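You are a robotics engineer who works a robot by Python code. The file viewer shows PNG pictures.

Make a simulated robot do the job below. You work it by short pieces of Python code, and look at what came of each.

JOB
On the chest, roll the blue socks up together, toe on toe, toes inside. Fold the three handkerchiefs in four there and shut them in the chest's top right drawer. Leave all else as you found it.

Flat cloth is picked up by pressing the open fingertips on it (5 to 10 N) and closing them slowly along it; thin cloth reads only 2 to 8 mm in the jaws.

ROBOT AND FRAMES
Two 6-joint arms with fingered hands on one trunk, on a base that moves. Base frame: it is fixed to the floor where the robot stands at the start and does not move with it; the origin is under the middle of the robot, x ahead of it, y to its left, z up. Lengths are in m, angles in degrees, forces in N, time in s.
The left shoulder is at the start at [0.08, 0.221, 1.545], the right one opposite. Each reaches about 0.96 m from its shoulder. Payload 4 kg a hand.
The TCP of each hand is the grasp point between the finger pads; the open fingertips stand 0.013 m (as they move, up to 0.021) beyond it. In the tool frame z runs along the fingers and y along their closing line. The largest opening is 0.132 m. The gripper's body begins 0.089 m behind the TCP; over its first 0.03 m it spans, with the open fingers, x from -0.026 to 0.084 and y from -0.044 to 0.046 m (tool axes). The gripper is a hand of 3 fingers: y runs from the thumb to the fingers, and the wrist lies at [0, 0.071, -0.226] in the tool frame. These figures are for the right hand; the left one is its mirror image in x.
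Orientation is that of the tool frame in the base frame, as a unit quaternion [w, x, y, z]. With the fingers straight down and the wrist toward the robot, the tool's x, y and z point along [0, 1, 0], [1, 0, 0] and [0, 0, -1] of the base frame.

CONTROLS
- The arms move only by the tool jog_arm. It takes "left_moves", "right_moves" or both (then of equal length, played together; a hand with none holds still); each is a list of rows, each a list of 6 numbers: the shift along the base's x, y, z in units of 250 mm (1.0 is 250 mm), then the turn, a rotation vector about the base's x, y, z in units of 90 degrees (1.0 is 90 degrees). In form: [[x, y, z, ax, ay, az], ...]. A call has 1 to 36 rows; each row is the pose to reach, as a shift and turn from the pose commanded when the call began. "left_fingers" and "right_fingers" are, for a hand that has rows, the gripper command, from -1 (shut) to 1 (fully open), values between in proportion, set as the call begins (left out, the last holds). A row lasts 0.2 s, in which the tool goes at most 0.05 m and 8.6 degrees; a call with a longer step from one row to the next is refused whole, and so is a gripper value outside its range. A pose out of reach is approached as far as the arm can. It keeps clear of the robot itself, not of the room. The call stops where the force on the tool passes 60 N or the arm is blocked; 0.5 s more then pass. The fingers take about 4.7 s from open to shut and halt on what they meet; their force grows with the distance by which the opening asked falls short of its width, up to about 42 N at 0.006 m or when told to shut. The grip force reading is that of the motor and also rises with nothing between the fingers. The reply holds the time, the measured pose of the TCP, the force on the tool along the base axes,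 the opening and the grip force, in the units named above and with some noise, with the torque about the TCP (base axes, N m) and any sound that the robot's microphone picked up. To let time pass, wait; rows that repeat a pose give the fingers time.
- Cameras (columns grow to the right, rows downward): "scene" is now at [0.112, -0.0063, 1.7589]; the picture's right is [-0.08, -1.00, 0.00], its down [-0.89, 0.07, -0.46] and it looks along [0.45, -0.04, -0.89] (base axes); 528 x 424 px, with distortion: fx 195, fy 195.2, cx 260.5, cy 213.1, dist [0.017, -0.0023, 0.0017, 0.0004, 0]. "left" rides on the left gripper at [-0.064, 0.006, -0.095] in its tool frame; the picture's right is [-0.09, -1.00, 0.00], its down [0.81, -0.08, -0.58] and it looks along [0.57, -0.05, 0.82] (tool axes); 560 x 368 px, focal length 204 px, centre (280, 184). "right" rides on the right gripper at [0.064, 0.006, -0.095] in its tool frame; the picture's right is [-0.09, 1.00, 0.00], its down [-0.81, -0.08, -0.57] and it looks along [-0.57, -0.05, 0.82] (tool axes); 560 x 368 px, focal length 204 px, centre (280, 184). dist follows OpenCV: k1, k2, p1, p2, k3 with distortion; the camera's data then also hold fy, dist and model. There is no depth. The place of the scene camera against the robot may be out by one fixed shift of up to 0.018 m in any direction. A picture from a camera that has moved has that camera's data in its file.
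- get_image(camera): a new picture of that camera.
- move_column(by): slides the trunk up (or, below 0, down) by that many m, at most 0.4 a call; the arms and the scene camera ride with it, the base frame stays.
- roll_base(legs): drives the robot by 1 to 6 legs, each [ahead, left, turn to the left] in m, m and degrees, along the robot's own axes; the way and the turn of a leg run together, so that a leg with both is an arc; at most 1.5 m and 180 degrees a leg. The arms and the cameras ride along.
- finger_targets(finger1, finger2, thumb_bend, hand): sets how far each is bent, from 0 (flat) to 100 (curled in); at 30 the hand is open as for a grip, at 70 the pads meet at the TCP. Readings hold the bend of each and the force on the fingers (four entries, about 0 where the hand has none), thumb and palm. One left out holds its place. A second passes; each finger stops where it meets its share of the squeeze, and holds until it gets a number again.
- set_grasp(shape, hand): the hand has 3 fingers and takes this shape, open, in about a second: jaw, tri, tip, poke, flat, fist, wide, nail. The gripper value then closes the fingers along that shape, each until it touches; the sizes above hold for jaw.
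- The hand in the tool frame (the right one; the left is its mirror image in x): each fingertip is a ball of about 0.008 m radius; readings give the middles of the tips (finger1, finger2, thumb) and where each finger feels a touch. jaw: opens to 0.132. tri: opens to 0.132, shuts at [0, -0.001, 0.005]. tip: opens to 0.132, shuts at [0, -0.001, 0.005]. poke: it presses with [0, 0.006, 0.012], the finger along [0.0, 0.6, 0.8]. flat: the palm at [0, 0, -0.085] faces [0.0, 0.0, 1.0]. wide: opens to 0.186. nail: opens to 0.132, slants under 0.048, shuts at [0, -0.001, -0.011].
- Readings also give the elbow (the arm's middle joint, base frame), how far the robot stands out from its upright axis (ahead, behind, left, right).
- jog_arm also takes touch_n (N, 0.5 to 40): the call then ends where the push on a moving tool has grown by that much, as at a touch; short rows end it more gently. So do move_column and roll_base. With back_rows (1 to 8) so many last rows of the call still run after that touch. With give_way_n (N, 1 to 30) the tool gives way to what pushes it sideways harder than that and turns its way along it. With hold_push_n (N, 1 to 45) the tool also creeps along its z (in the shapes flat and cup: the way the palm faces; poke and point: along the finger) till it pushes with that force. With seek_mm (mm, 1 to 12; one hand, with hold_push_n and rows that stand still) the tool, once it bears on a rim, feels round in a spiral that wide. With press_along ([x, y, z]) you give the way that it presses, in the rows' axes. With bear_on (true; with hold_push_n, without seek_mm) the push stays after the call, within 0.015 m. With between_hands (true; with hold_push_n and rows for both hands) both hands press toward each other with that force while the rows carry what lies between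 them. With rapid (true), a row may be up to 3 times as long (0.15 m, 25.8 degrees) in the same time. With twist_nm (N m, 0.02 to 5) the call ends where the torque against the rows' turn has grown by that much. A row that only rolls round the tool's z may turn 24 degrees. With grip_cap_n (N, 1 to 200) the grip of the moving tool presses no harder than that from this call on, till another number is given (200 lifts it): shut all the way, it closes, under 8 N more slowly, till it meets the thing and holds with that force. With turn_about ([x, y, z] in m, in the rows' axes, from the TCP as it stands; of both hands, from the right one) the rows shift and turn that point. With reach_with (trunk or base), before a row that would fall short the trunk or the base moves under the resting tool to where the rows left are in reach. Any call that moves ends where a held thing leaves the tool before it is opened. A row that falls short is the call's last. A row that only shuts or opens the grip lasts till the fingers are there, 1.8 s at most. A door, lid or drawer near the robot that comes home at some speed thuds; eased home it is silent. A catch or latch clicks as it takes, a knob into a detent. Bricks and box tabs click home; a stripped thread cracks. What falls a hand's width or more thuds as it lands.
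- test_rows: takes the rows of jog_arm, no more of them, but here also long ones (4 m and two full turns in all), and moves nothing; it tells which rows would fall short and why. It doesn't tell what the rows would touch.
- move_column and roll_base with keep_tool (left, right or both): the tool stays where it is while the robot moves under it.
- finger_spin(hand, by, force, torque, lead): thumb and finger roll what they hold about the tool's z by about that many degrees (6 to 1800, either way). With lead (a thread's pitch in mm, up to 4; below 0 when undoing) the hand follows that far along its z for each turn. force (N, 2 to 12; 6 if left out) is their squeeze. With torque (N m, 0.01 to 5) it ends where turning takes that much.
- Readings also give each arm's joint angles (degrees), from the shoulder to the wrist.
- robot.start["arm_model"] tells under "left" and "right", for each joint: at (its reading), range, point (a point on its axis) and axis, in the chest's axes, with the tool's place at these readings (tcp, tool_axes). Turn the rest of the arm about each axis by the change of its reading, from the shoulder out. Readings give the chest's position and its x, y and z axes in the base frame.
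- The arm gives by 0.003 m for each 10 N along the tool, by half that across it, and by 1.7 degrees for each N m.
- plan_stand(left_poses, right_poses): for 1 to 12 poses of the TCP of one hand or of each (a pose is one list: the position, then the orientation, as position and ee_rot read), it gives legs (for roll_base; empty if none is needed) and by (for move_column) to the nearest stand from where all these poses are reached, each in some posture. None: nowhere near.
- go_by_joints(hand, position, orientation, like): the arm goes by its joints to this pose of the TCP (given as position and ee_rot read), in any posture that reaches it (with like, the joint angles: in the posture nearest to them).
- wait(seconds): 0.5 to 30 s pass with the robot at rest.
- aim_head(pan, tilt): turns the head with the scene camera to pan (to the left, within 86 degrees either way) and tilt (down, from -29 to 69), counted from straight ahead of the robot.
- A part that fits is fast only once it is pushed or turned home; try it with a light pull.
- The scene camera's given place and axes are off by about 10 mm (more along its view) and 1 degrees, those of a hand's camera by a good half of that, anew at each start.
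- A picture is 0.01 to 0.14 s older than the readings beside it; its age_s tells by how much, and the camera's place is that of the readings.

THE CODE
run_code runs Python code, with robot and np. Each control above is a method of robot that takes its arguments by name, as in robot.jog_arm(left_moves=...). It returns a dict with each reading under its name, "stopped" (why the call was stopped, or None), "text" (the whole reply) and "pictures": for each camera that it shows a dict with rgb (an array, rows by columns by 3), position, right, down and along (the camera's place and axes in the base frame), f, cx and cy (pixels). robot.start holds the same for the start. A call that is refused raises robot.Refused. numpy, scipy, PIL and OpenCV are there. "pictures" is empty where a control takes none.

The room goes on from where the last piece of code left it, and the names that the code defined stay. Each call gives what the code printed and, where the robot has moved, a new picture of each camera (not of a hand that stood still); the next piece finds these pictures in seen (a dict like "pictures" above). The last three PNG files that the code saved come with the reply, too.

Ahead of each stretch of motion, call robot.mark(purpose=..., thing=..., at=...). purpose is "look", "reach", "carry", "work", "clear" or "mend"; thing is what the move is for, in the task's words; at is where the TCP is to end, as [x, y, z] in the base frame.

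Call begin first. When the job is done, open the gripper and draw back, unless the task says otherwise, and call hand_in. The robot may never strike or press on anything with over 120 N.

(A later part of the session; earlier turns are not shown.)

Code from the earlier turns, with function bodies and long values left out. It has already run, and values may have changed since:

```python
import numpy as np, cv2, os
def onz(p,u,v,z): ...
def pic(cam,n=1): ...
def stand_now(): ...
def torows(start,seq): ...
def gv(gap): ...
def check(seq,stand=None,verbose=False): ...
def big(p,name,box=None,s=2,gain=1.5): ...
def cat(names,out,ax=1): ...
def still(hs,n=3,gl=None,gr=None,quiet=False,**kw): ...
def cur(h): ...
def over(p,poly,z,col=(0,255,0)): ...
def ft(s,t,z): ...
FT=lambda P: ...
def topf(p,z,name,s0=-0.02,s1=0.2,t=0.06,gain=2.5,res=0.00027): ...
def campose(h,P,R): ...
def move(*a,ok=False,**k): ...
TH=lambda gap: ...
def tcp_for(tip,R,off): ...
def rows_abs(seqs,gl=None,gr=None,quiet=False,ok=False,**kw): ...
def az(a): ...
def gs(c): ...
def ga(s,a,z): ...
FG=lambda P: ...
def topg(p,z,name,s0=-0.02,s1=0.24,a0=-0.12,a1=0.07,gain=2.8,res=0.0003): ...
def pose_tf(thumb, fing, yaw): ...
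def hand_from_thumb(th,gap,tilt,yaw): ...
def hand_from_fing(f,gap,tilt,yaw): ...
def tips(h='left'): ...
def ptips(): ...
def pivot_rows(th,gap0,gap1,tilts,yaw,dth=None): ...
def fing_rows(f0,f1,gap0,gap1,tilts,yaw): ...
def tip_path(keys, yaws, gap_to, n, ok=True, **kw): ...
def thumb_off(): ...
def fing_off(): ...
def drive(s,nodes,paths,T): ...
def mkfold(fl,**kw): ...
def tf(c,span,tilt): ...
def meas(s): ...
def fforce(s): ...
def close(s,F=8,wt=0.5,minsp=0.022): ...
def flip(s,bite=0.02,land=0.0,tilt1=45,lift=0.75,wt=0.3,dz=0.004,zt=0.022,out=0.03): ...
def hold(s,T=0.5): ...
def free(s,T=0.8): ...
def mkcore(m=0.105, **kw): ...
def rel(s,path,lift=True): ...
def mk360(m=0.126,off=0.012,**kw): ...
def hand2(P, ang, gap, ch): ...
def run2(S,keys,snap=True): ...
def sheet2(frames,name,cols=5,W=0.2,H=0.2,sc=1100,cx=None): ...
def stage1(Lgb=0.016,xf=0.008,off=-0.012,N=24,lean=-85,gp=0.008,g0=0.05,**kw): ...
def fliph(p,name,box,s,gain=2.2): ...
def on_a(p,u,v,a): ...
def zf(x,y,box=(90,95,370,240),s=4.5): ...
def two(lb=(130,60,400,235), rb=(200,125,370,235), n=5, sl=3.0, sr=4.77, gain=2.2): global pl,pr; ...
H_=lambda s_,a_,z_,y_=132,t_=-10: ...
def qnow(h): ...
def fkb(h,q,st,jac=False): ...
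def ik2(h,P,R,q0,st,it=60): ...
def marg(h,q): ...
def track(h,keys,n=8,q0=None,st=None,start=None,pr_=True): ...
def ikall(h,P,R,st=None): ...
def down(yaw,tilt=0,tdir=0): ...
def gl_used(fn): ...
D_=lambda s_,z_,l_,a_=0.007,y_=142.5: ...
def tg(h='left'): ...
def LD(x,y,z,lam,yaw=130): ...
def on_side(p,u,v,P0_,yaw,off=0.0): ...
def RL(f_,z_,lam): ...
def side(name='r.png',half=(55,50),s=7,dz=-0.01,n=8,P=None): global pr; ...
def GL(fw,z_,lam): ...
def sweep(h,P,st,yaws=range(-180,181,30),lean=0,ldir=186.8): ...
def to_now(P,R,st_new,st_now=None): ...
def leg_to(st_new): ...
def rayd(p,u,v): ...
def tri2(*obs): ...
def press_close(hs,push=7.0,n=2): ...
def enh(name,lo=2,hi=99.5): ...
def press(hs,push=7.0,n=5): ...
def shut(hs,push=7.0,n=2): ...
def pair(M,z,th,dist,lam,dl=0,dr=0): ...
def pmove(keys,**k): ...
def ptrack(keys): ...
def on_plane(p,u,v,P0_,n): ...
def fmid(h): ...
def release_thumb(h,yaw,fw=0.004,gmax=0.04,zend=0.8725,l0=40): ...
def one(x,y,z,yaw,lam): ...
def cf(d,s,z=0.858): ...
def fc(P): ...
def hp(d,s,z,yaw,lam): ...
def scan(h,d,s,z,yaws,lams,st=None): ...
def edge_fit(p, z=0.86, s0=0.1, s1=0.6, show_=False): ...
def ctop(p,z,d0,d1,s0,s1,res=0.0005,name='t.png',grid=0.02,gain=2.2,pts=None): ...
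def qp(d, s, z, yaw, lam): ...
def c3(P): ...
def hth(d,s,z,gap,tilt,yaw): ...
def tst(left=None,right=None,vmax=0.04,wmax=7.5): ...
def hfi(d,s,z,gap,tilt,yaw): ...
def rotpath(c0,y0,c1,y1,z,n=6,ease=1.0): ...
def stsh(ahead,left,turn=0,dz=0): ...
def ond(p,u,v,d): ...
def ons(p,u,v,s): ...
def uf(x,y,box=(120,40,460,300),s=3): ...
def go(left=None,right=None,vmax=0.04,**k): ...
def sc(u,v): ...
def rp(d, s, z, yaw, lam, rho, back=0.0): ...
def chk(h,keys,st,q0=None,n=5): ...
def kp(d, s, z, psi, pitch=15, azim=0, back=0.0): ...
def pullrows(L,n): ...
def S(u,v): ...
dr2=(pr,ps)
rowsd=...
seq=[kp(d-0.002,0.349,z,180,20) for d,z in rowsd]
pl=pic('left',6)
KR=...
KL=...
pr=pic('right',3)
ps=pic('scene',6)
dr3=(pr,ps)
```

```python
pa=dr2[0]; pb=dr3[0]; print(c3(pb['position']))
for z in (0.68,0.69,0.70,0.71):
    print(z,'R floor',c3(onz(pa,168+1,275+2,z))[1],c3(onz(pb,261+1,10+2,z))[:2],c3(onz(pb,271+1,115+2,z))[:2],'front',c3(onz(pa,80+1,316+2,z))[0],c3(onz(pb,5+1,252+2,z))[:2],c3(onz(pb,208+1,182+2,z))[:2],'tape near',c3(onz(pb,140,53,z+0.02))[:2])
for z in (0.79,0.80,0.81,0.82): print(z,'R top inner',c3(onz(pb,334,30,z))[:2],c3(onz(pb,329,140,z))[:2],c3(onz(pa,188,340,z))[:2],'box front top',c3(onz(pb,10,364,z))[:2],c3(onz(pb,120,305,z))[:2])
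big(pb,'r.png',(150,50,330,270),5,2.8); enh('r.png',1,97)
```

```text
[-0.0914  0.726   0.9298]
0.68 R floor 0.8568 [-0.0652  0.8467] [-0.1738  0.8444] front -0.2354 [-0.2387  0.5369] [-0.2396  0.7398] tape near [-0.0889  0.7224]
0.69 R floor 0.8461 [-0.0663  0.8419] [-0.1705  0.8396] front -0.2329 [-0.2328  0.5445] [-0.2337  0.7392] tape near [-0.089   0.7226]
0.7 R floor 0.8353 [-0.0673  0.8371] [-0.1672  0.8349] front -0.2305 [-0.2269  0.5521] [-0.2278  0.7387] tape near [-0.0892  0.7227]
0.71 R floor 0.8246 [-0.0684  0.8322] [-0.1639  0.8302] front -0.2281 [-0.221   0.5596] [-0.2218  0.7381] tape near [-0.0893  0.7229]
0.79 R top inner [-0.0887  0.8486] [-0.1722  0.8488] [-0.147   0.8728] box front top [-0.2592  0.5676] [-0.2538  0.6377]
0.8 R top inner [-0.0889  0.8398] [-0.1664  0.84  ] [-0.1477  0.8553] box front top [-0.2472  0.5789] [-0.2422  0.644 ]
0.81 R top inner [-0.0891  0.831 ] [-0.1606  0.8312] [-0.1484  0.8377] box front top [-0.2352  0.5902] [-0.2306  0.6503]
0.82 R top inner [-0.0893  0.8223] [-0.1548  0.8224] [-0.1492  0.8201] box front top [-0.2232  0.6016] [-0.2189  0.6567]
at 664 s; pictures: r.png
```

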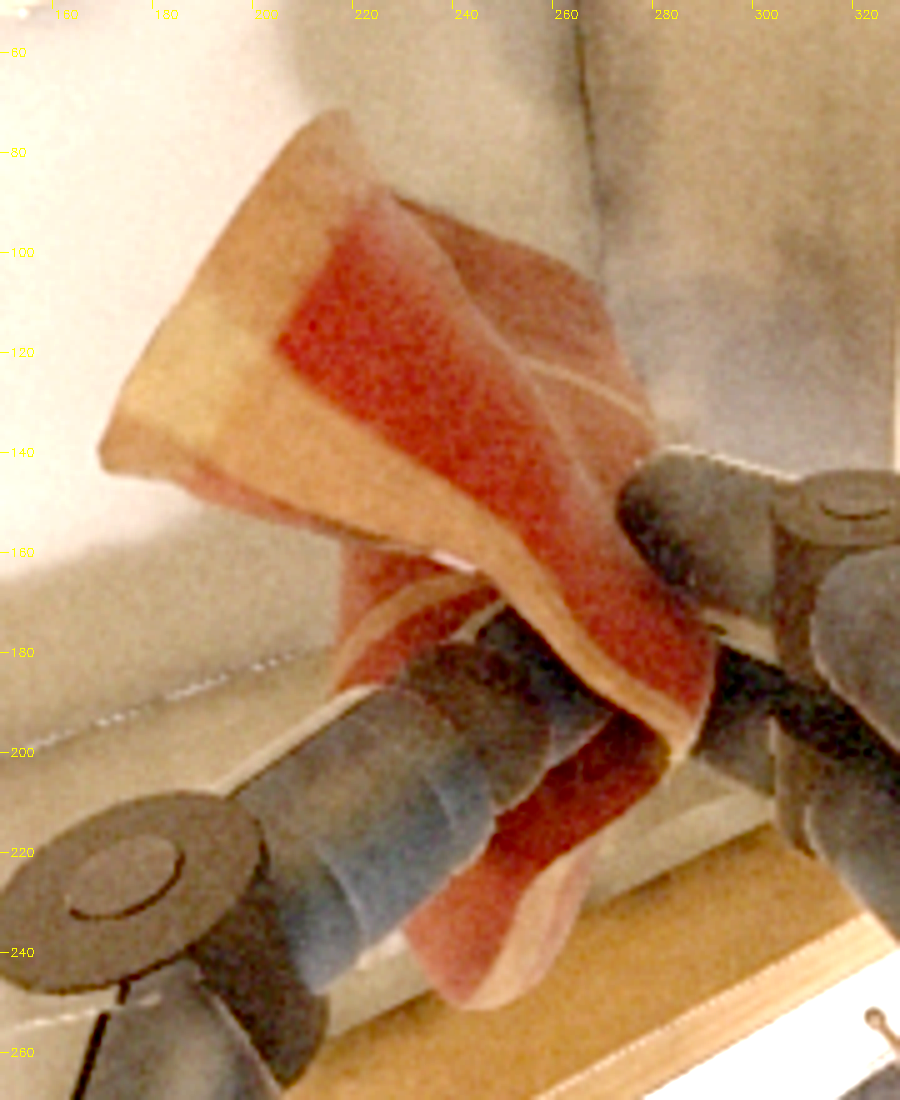

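```python
dA=-0.164
KR=[qp(-0.161,0.797,0.806,-90,-27),qp(dA,0.785,0.777,-90,-29),qp(dA,0.757,0.747,-90,-33),qp(dA,0.737,0.726,-90,-37),qp(dA,0.727,0.716,-90,-39)]
o=track('right',KR)
r=go(None,KR,0.02)
pr=pic('right',3); ps=pic('scene',6)
big(pr,'r.png',(80,0,480,300),2.7,2.8); big(ps,'s.png',(260,190,380,290),9,1.8)
print([c3(t) for t in tips('right')])
```

```text
right [ 0.452 -0.17   0.81 ] [ 18  -4  92  11 -95  58] err 0.000 dq 2 margin 17 elbow [0.14 0.01 1.09] wrist [ 0.45 -0.13  1.04]
   right [ 0.448 -0.158  0.781] [ 16  -5  88   9 -88  59] err 0.000 dq 1 margin 21 elbow [0.13 0.01 1.09] wrist [ 0.44 -0.11  1.01]
   right [ 0.444 -0.13   0.751] [  9  -7  84   7 -80  66] err 0.000 dq 1 margin 28 elbow [0.12 0.01 1.09] wrist [ 0.43 -0.07  0.98]
   right [ 0.441 -0.11   0.73 ] [  3  -7  79   3 -73  72] err 0.000 dq 1 margin 36 elbow [0.12 0.01 1.09] wrist [ 0.43 -0.03  0.95]
   right [ 0.439 -0.1    0.72 ] [ -1  -7  77   1 -70  76] err 0.000 dq 0 margin 42 elbow [0.12 0.01 1.09] wrist [ 0.43 -0.01  0.94]
t 666.4 stopped None stand [0.0677, 0.2393, -5.9] 1.4703
  right [ 0.4389 -0.1004  0.7205] yaw -81 z [ 0.09 -0.62 -0.78] F [0.0, -0.4, 0.6] gap 0.0 gf 20.5 ff [0.1, 0.0, 0.1, 0.0, 0.0, 0.1] q [-0.5, -7.3, 0.0, 77.3, 1.0, -70.3, 75.8]
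[array([-0.1526,  0.7329,  0.7186]), array([-0.1755,  0.7308,  0.7189]), array([-0.1647,  0.7218,  0.7143])]
at 666 s; pictures: scene, right, r.png, s.png
```

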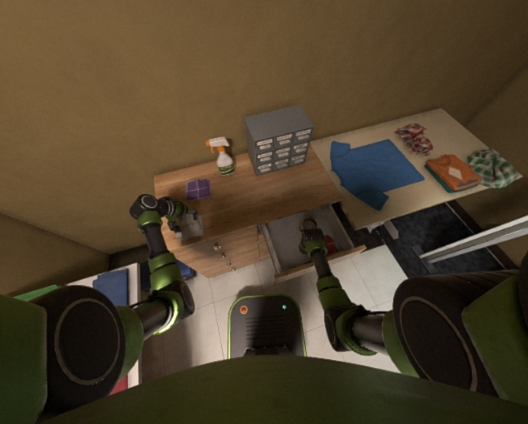

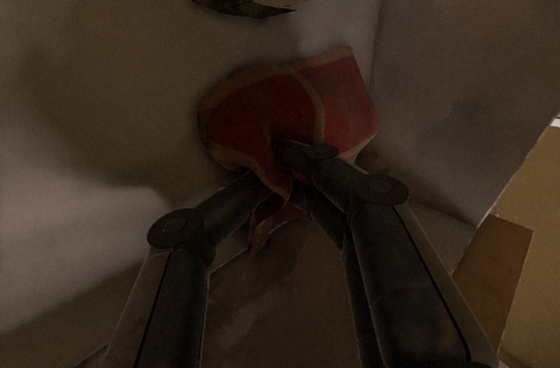

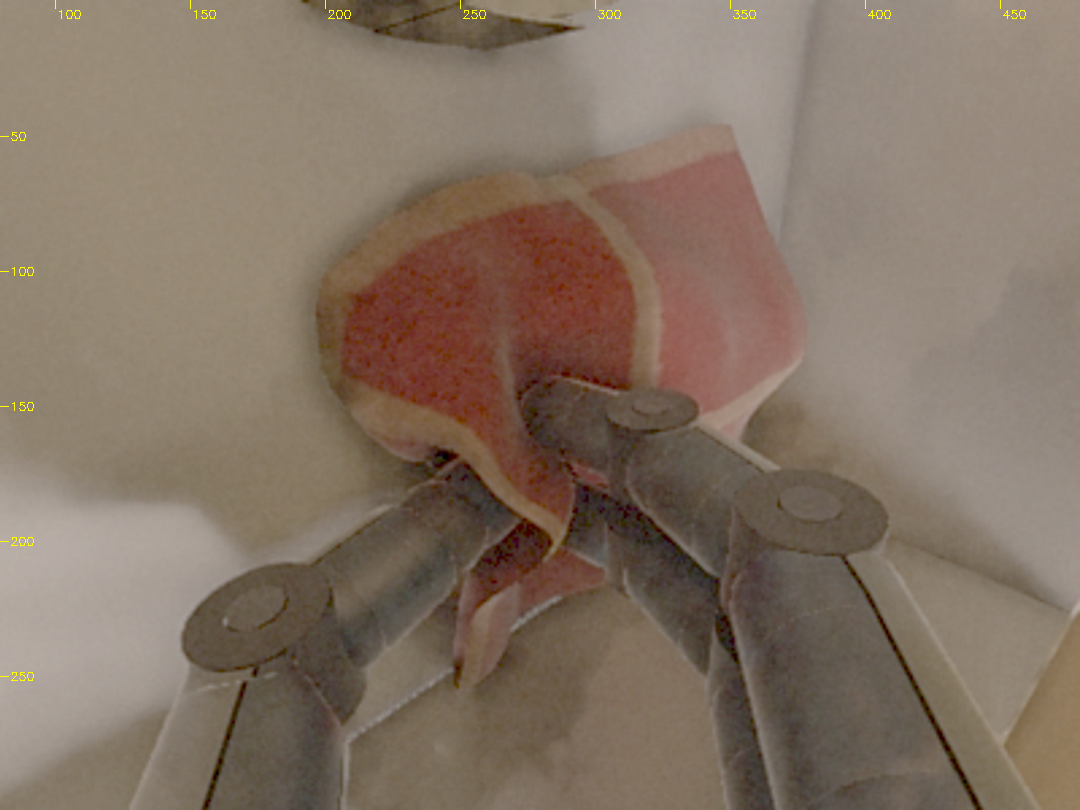

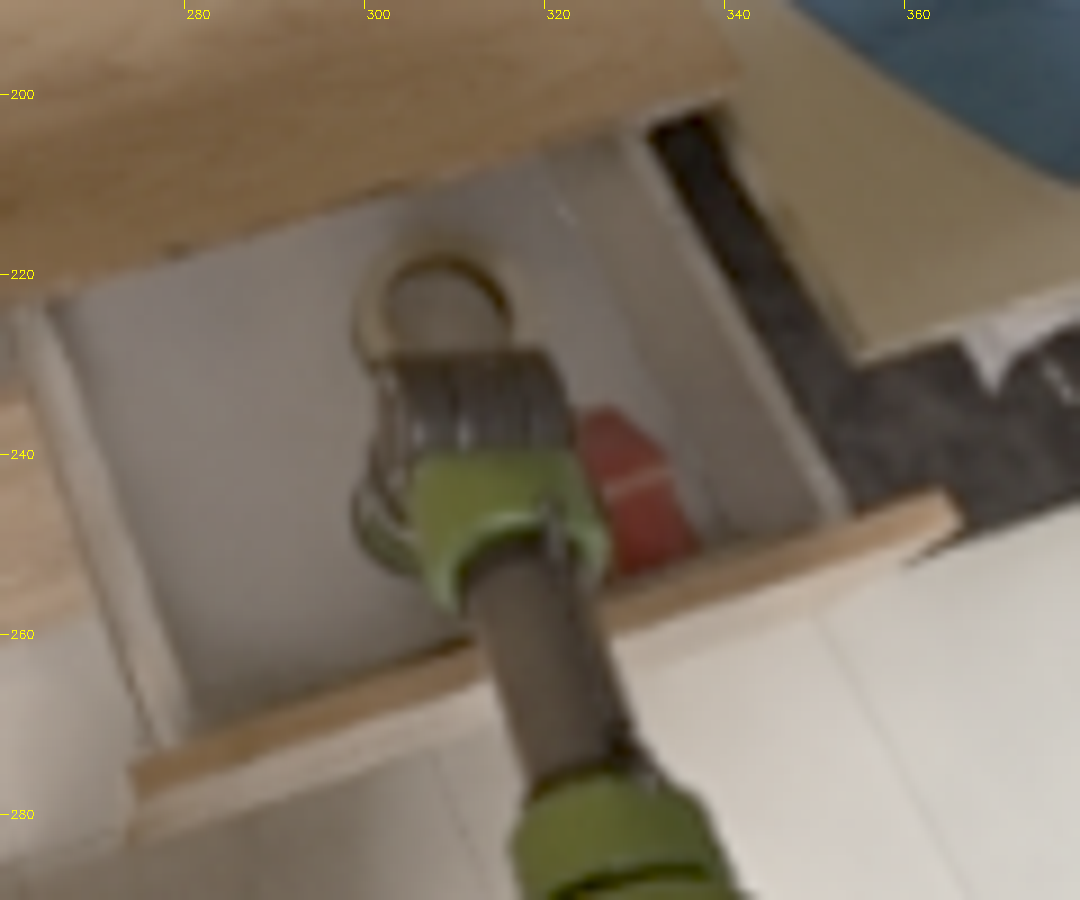

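```python
pr=pic('right',16)
big(pr,'r.png',(180,30,390,265),4.4,3.0); enh('r.png',1,99.5)
ctop(pr,0.697,-0.25,-0.07,0.66,0.86,0.00025,'t.png',gain=3.0); enh('t.png',1,99)
```

```text
at 666 s; pictures: r.png, t.png
```

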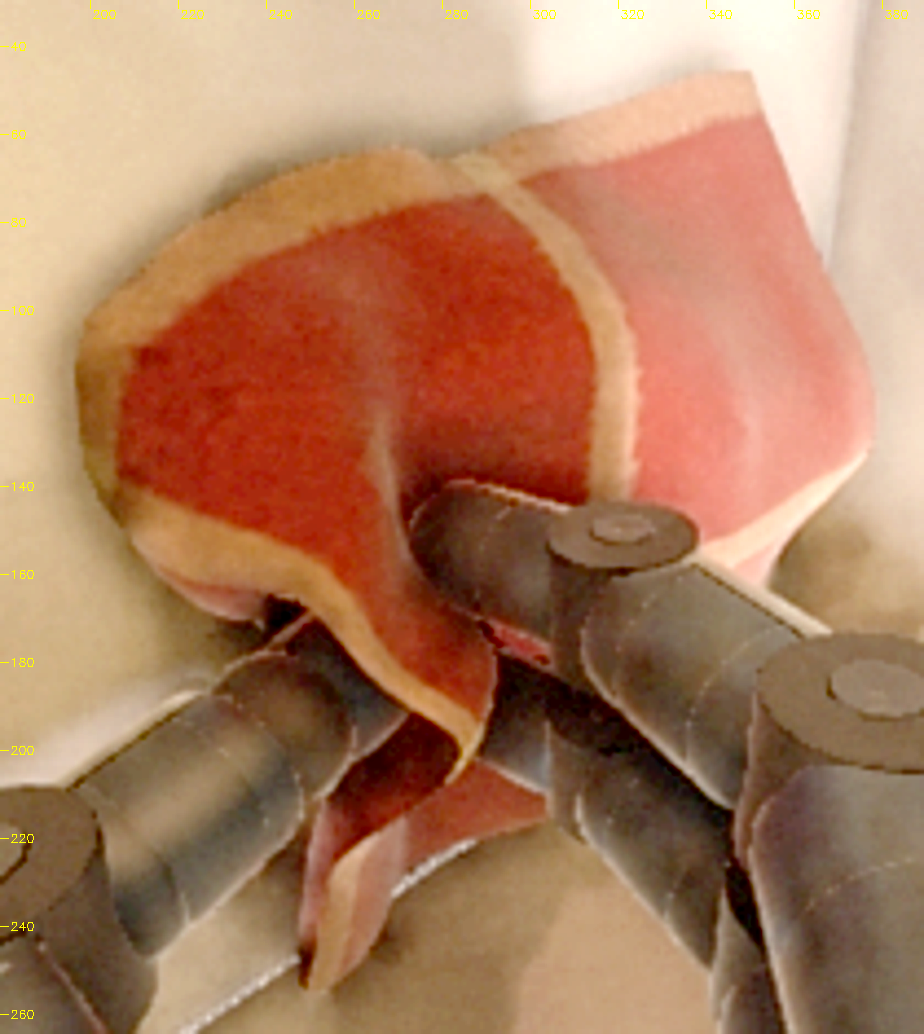

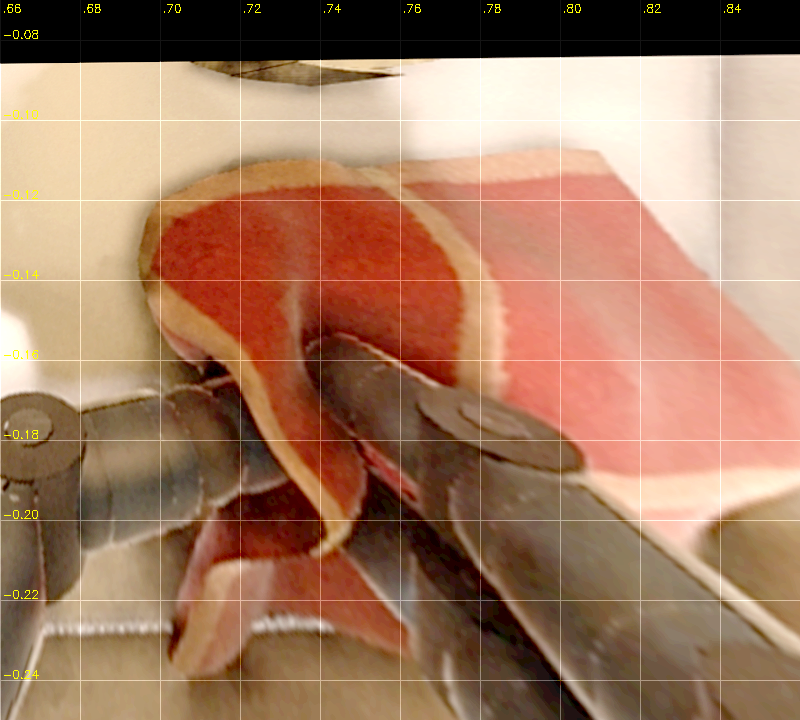

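```python
T=c3(tips('right')[2]); print(T)
seq=[hth(T[0],T[1],T[2]+dz,gp,39,-90) for dz,gp in [(0.002,0.004),(0.004,0.009),(0.005,0.014),(0.005,0.019),(0.005,0.022)]]
print([c3(p) for p,_ in seq], c3(cur('right')[0]))
robot.mark(purpose='clear',thing='red handkerchief',at=[float(v) for v in qp(-0.16,0.66,0.80,-90,-30)[0]])
r=rows_abs({'right':seq},gr=0.022)
pr=pic('right',8)
big(pr,'r.png',(160,20,400,275),4,3.0); enh('r.png',1,99.5)
print([c3(t) for t in tips('right')])
```

```text
[-0.1647  0.7218  0.7143]
[array([-0.1647,  0.7275,  0.7264]), array([-0.1647,  0.7294,  0.73  ]), array([-0.1647,  0.7314,  0.7326]), array([-0.1647,  0.7333,  0.7342]), array([-0.1647,  0.7345,  0.7351])] [-0.164   0.7239  0.7199]
t 667.8 stopped None stand [0.0677, 0.2393, -5.9] 1.4703
  right [ 0.4397 -0.1109  0.7352] yaw -81 z [ 0.09 -0.62 -0.78] F [-0.6, 0.4, -0.8] gap 0.0235 gf 0.2 ff [0.0, 0.0, 0.0, 0.1, 0.0, 0.0] q [1.6, -8.1, 0.0, 80.8, 1.2, -73.1, 73.7]
[array([-0.1533,  0.7523,  0.7431]), array([-0.1758,  0.7526,  0.7431]), array([-0.1656,  0.7217,  0.7187])]
at 668 s; pictures: scene, right, r.png
```

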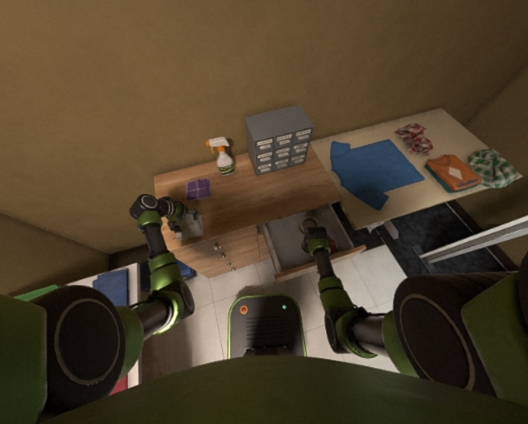

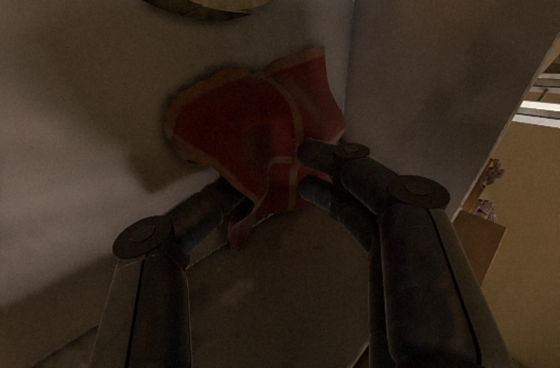

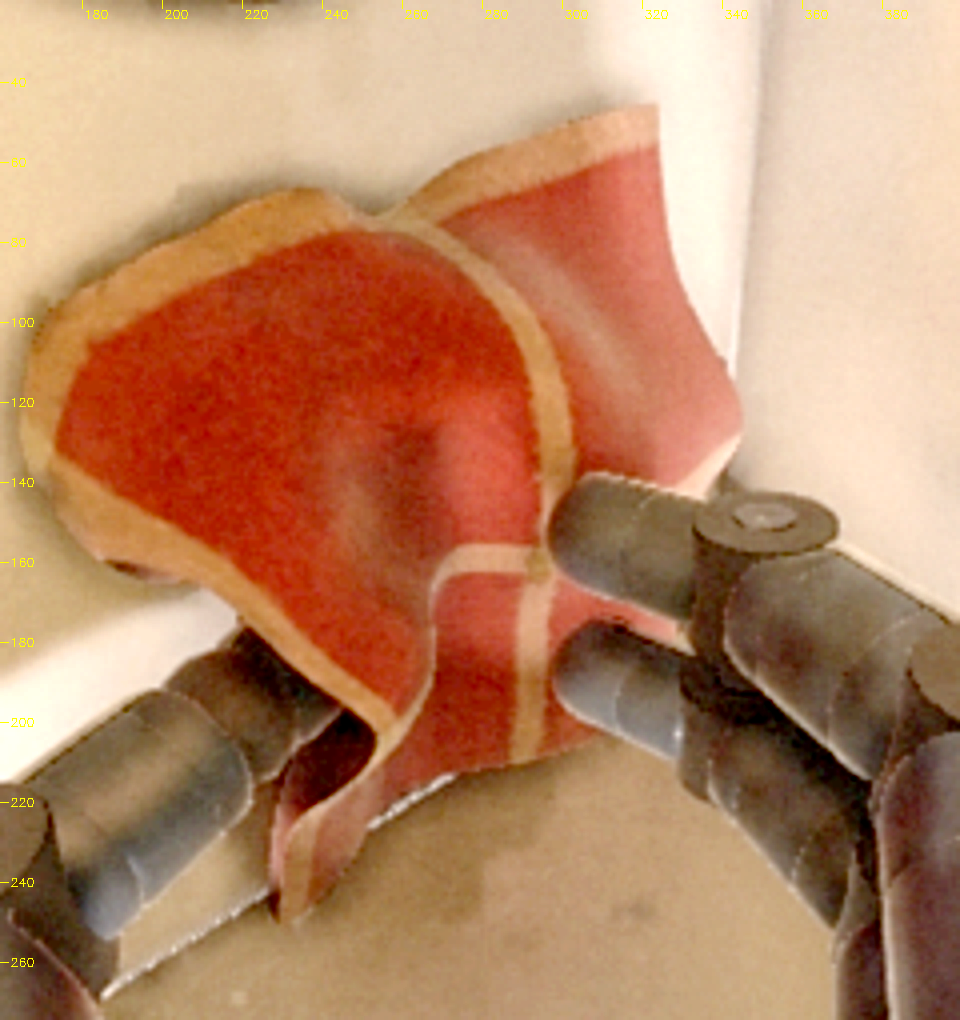

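```python
pts=[(-0.164,0.717,0.713,0.027),(-0.159,0.711,0.707,0.03),(-0.149,0.706,0.7045,0.03),(-0.137,0.702,0.704,0.03),(-0.125,0.698,0.704,0.03),(-0.116,0.692,0.7045,0.03),(-0.114,0.68,0.707,0.03),(-0.118,0.664,0.716,0.03),(-0.128,0.655,0.74,0.03),(-0.14,0.66,0.775,0.03),(-0.146,0.668,0.795,0.03)]
tl=[39,39,39,39,39,39,38,36,33,30,28]
seq=[hth(d,s,z,gp,t,-90) for (d,s,z,gp),t in zip(pts,tl)]
t_=robot.test_rows(right_moves=torows(cur('right'),seq))['text']; assert 'short' not in t_
print([c3(P+R@np.array([0.084,0,-0.105])) for P,R in seq[5:]])
r=rows_abs({'right':seq},gr=0.03)
pr=pic('right',8); ps=pic('scene',6)
big(pr,'r.png',(130,0,400,250),3.8,3.0); enh('r.png',1,99.5)
big(ps,'s.png',(260,190,380,290),9,1.8)
```

```text
[array([-0.032 ,  0.6417,  0.8044]), array([-0.03  ,  0.6315,  0.8078]), array([-0.034 ,  0.619 ,  0.8184]), array([-0.044 ,  0.6154,  0.8446]), array([-0.056 ,  0.626 ,  0.8816]), array([-0.062 ,  0.6377,  0.9027])]
t 670.5 stopped None stand [0.0677, 0.2393, -5.9] 1.4703
  right [ 0.4513 -0.0611  0.8102] yaw -82 z [ 0.07 -0.47 -0.88] F [-0.4, 0.2, -1.0] gap 0.0297 gf 0.1 ff [0.0, 0.0, 0.1, 0.0, 0.1, 0.1] q [-0.2, -9.5, 0.0, 97.3, 11.6, -90.5, 75.7]
at 671 s; pictures: scene, right, r.png, s.png
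```

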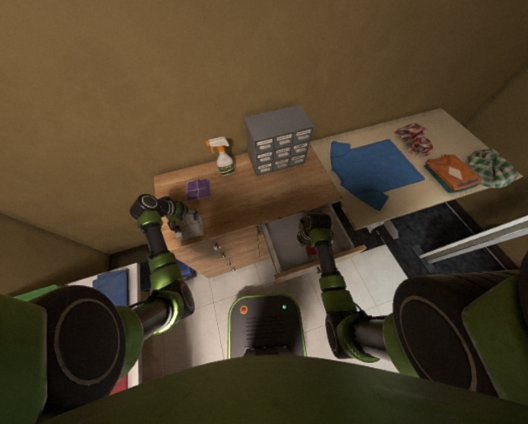

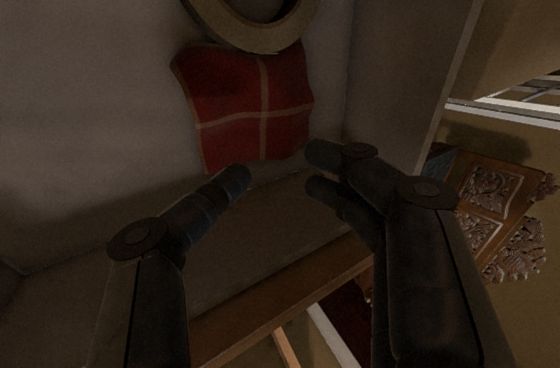

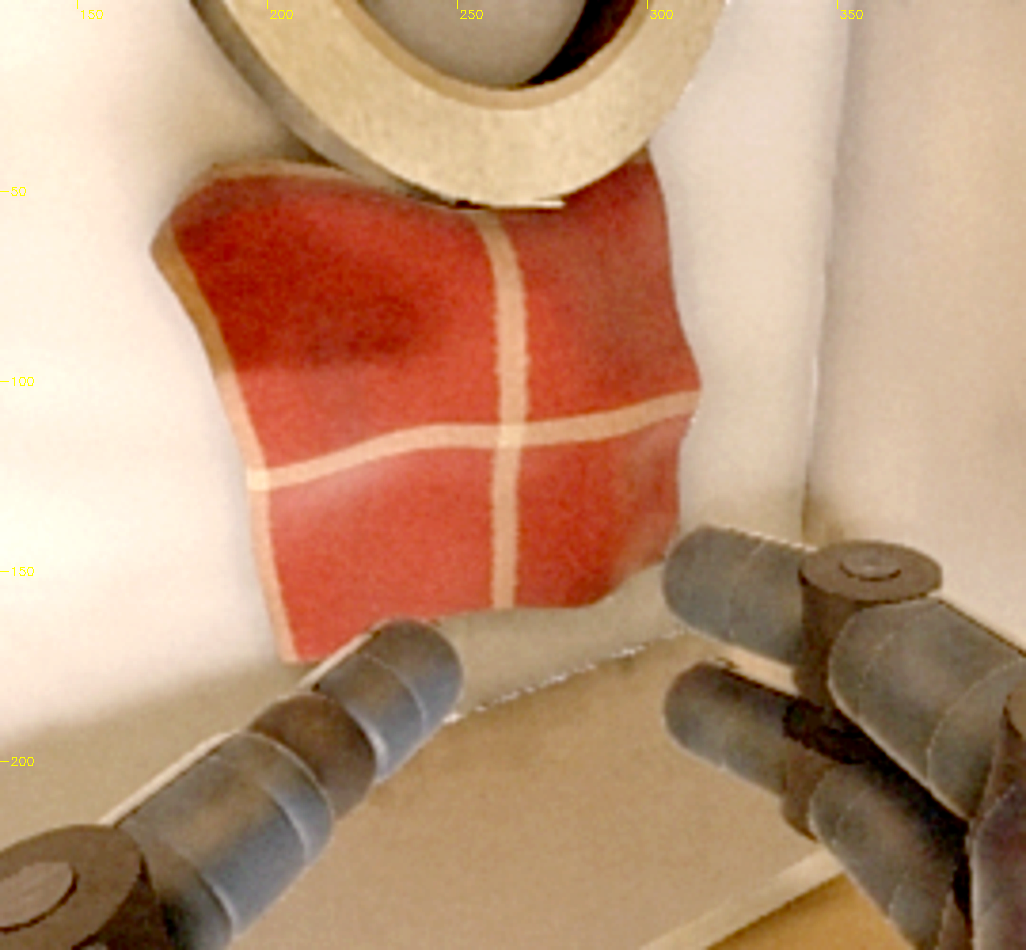

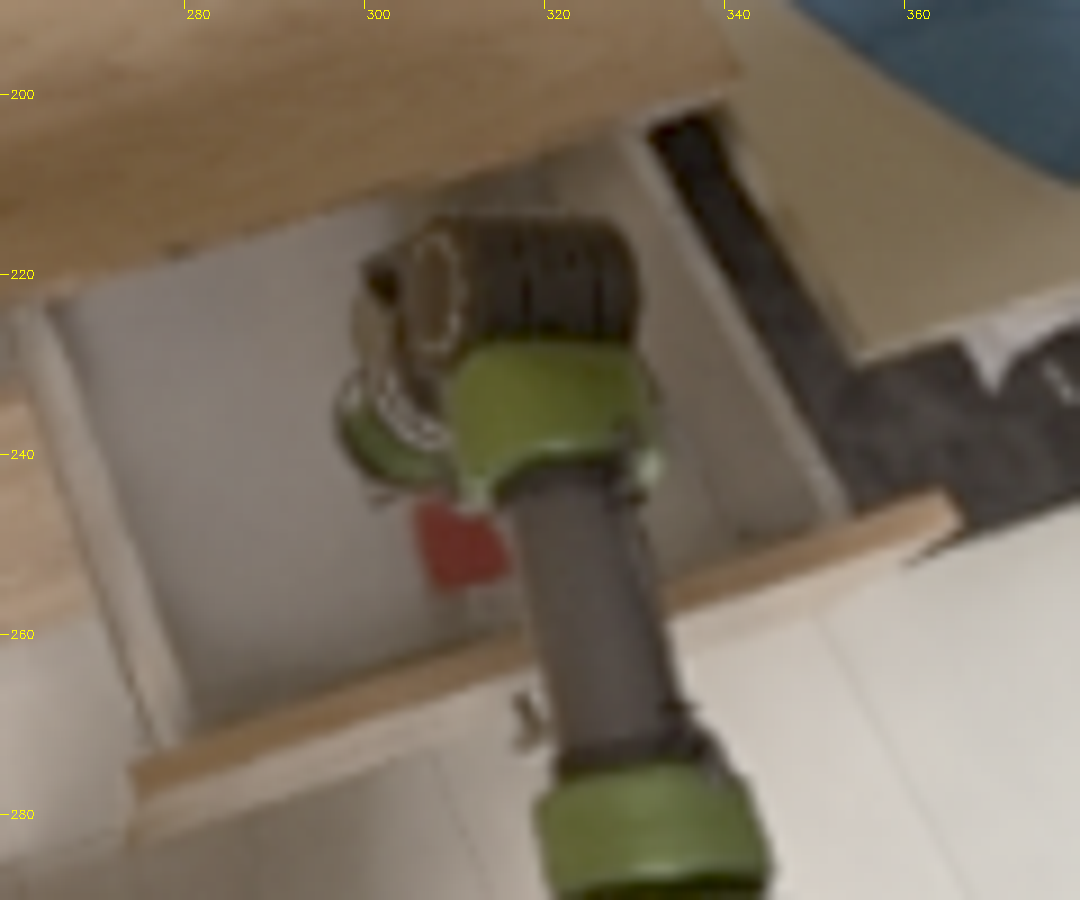

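```python
pr=pic('right',16); dr4=pr
ctop(pr,0.699,-0.25,-0.04,0.58,0.86,0.00028,'t.png',gain=3.0); enh('t.png',1,99)
big(pr,'r.png',(160,25,260,115),10,3.0); enh('r.png',1,99.5)
print(c3(pr['position']))
```

```text
[-0.0834  0.6465  0.8963]
at 671 s; pictures: t.png, r.png
```

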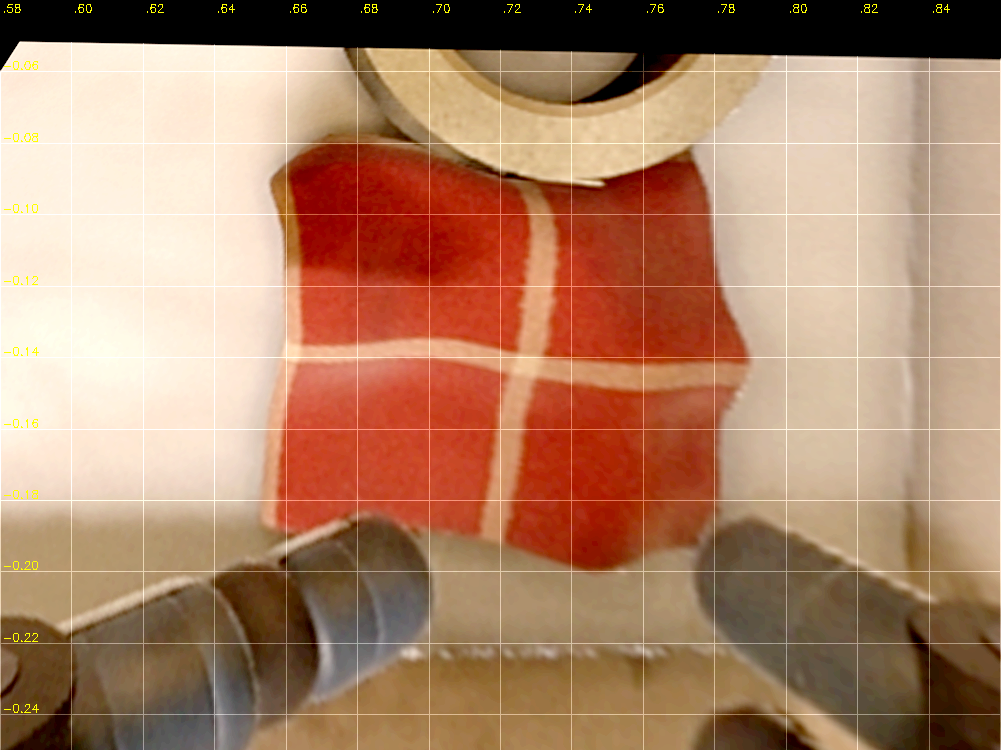

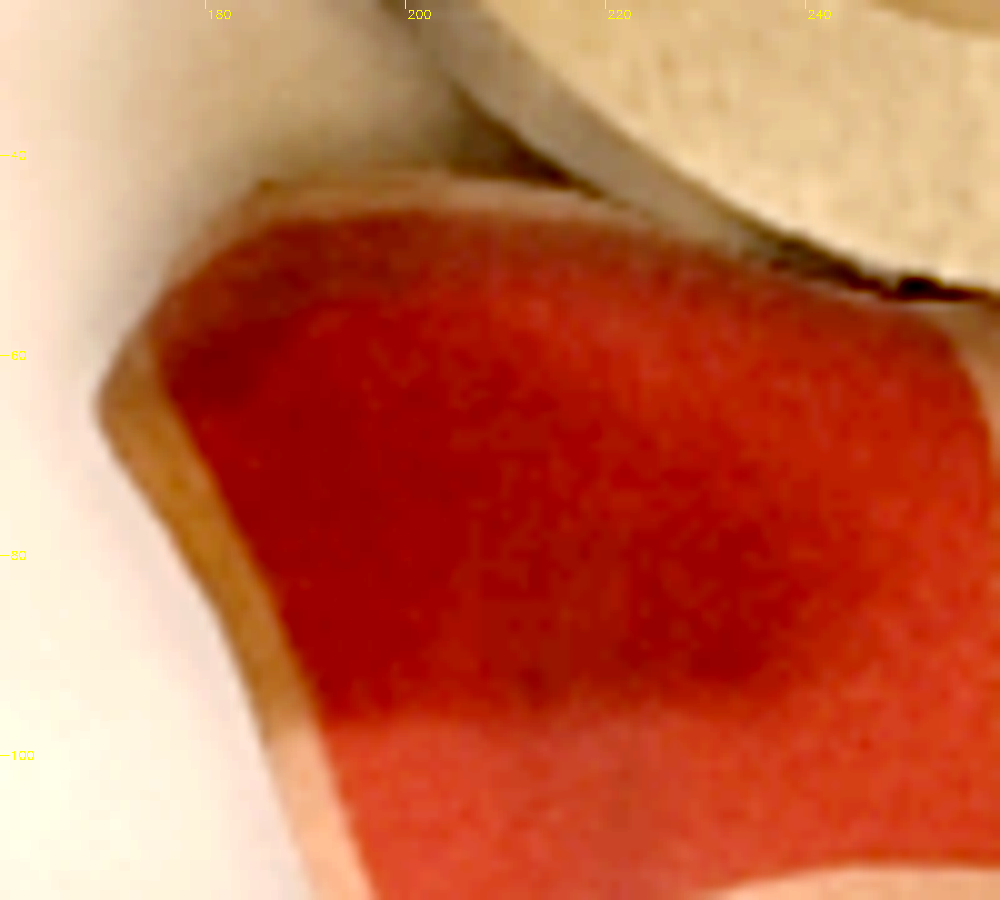

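```python
K=[hp(-0.141,0.708,0.775,-90,-12),hp(-0.14,0.72,0.735,-90,-2),hp(-0.14,0.72,0.713,-90,0)]
K2=[hp(-0.152,0.732,0.707,-90,0),hp(-0.165,0.745,0.707,-90,0)]
print(tst(None,K+K2,0.03)); o=track('right',K+K2)
robot.mark(purpose='mend',thing='red handkerchief (smooth it in the drawer)',at=[float(v) for v in K2[-1][0]])
r=go(None,K,0.025,gr=0.066,quiet=True)
press(['right'],4.0,3); print([c3(t) for t in tips('right')]); zc=cur('right')[0][2]
K2=[hp(-0.152,0.732,zc,-90,0),hp(-0.165,0.745,zc,-90,0)]
r=go(None,K2,0.01)
pr=pic('right',10); big(pr,'r.png',(100,0,460,280),3,3.0); enh('r.png',1,99.5)
```

```text
every row is in reach
   right [ 0.46  -0.081  0.775] [ 13  -3  85  25 -95  62] err 0.000 dq 2 margin 20 elbow [0.15 0.01 1.09] wrist [ 0.46 -0.1   1.01]
   right [ 0.462 -0.093  0.735] [ 20   4  68  31 -96  52] err 0.000 dq 2 margin 19 elbow [ 0.19 -0.02  1.1 ] wrist [ 0.47 -0.15  0.96]
   right [ 0.462 -0.093  0.713] [ 21   7  60  32 -93  49] err 0.000 dq 1 margin 20 elbow [ 0.2  -0.03  1.1 ] wrist [ 0.47 -0.16  0.94]
   right [ 0.452 -0.106  0.707] [ 24   7  59  31 -93  47] err 0.000 dq 0 margin 22 elbow [ 0.2  -0.03  1.1 ] wrist [ 0.46 -0.18  0.93]
   right [ 0.441 -0.121  0.707] [ 26   7  59  29 -95  44] err 0.000 dq 0 margin 20 elbow [ 0.2  -0.03  1.1 ] wrist [ 0.45 -0.19  0.93]
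pressed {'right': (0.7168, 5.0)}
[array([-0.1282,  0.7615,  0.7115]), array([-0.152 ,  0.7613,  0.712 ]), array([-0.14  ,  0.6779,  0.7131])]
t 674.6 stopped None stand [0.0677, 0.2393, -5.9] 1.4703
  right [ 0.4412 -0.1209  0.7166] yaw -82 z [-0.  0. -1.] F [0.2, 1.3, 4.6] gap 0.0661 gf 0.1 ff [0.1, 0.0, 0.0, 0.1, 0.1, 0.0] q [26.6, 5.9, 0.0, 63.0, 29.4, -96.7, 45.4]
at 675 s; pictures: scene, right, r.png
```

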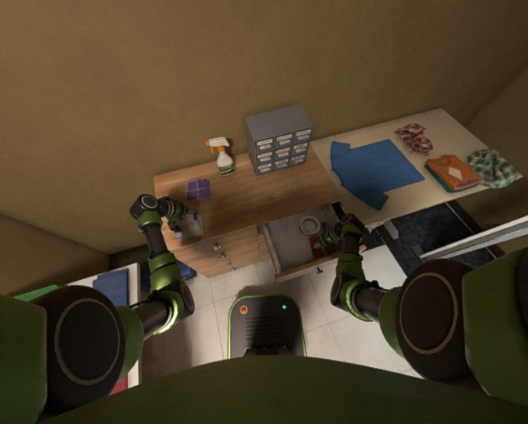

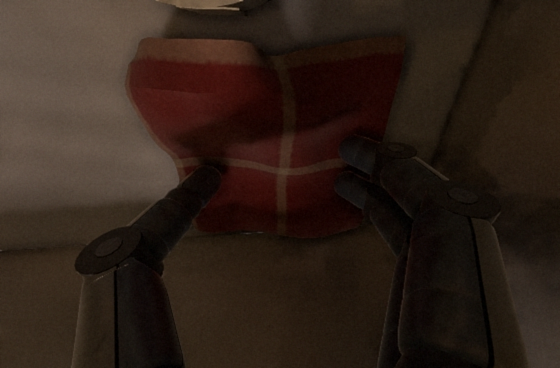

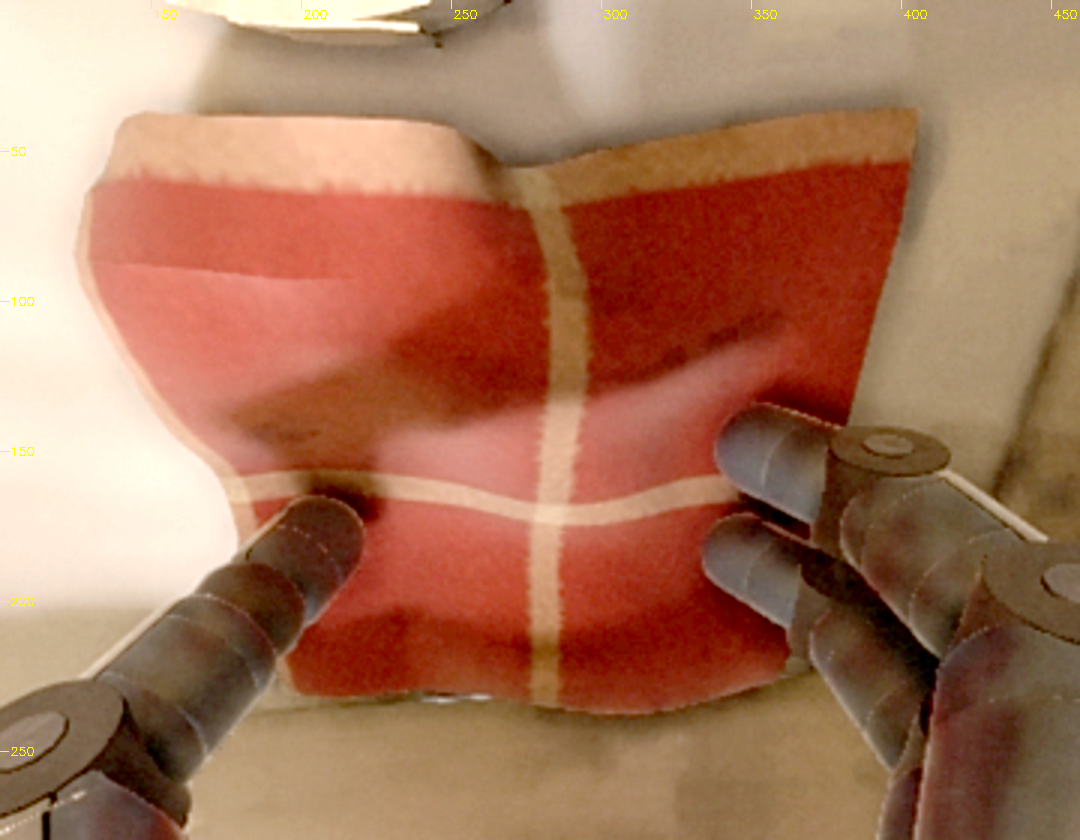

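```python
dr5=pr; FL=0.701
K=[hp(-0.165,0.743,0.745,-90,-3),hp(-0.155,0.715,0.81,-86,-20)]
robot.mark(purpose='clear',thing='red handkerchief',at=[float(v) for v in K[-1][0]])
r=go(None,K,0.035)
pr=pic('right',16); dr6=pr; big(pr,'r.png',(130,0,400,230),4,3.0); enh('r.png',1,99.5)
ctop(pr,0.706,-0.25,-0.06,0.62,0.86,0.00028,'t.png',gain=3.0); enh('t.png',1,99)
ps=pic('scene',10); big(ps,'s.png',(280,205,360,275),12,1.8)
```

```text
t 676.8 stopped None stand [0.0677, 0.2393, -5.9] 1.4703
  right [ 0.4456 -0.0899  0.8098] yaw -78 z [ 0.07 -0.33 -0.94] F [-0.7, -0.3, -0.4] gap 0.0661 gf 0.0 ff [0.1, 0.1, 0.1, 0.0, 0.0, 0.0] q [10.8, -7.9, 0.0, 96.4, 17.9, -98.1, 61.9]
at 677 s; pictures: scene, right, r.png, t.png, s.png
```

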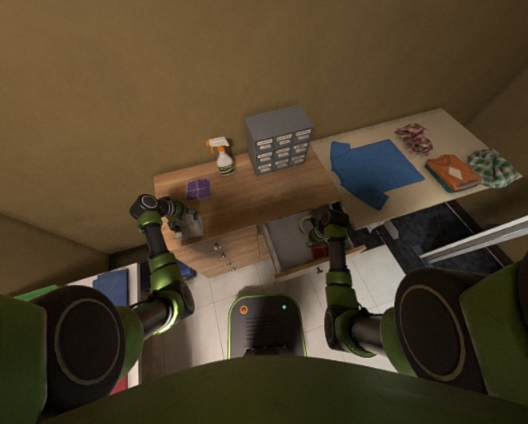

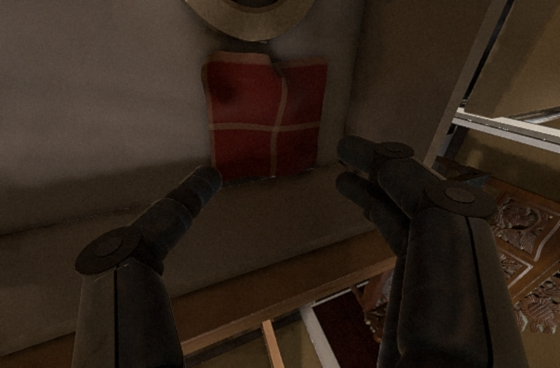

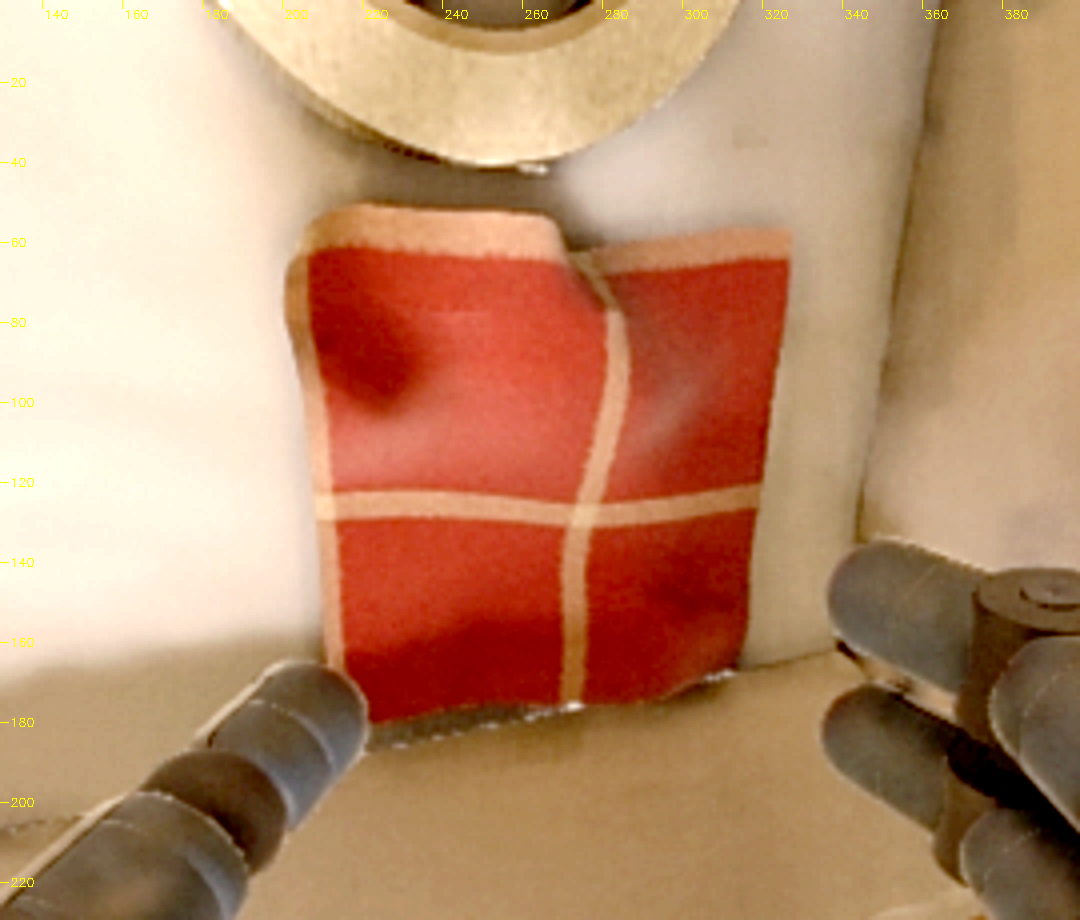

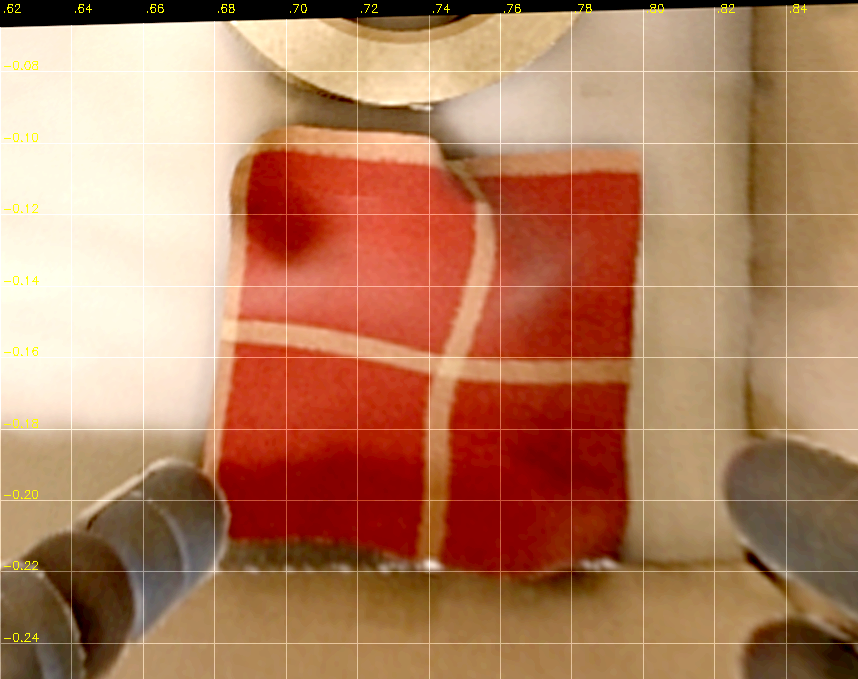

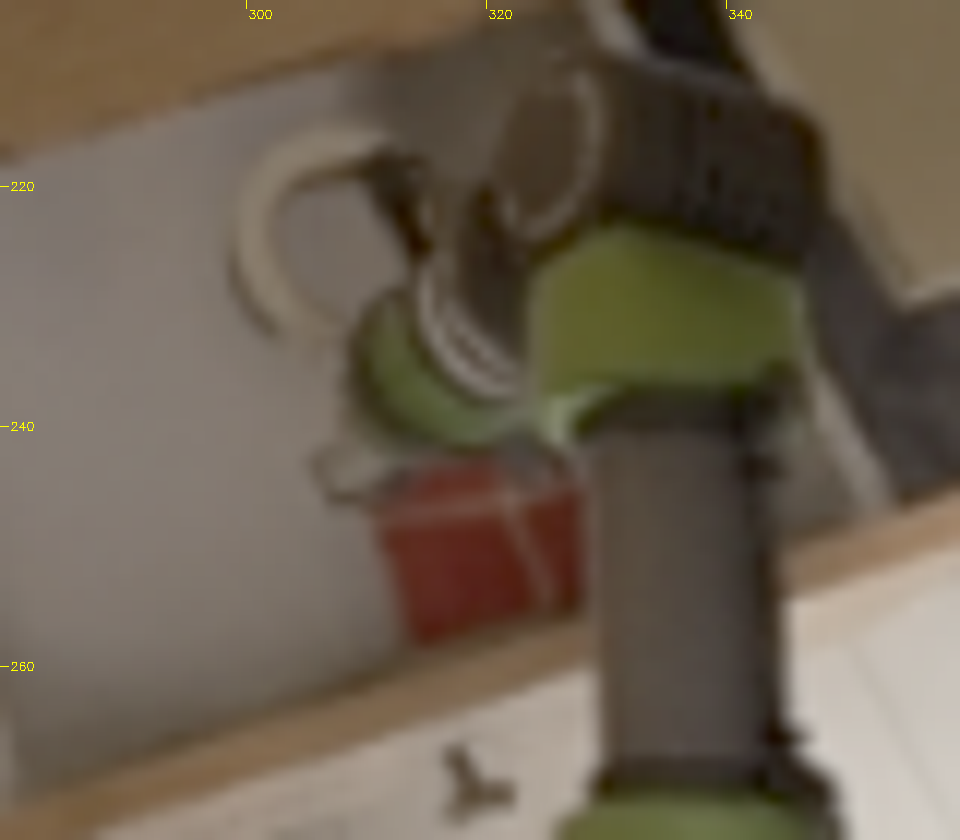

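```python
for nm,a,b in [('hem drop',(250,42),(266.5,53)),('corner red',(134,61),(206,61.5)),('far corner',(404,36),(327,56)),('stripe at hem',(277,57),(273,63)),('centre',(283,171),(275,128)),('fold mid',(179,162),(210,126))]:
    X,e=tri2((dr5,*a),(dr6,*b)); print(nm,c3(X),e)
print(c3(dr5['position']),c3(dr6['position']))
```

```text
hem drop [-0.0993  0.738   0.7141] [0.0017, 0.0017]
corner red [-0.1023  0.6905  0.7152] [0.0006, 0.0006]
far corner [-0.104   0.8136  0.6803] [0.0015, 0.0015]
stripe at hem [-0.1065  0.7477  0.7006] [0.0011, 0.0011]
centre [-0.1618  0.745   0.71  ] [0.0013, 0.0013]
fold mid [-0.1539  0.6839  0.7037] [0.0013, 0.0013]
[-0.1014  0.7497  0.8108] [-0.0951  0.6829  0.9007]
at 677 s; pictures: none, as the robot has not moved
```

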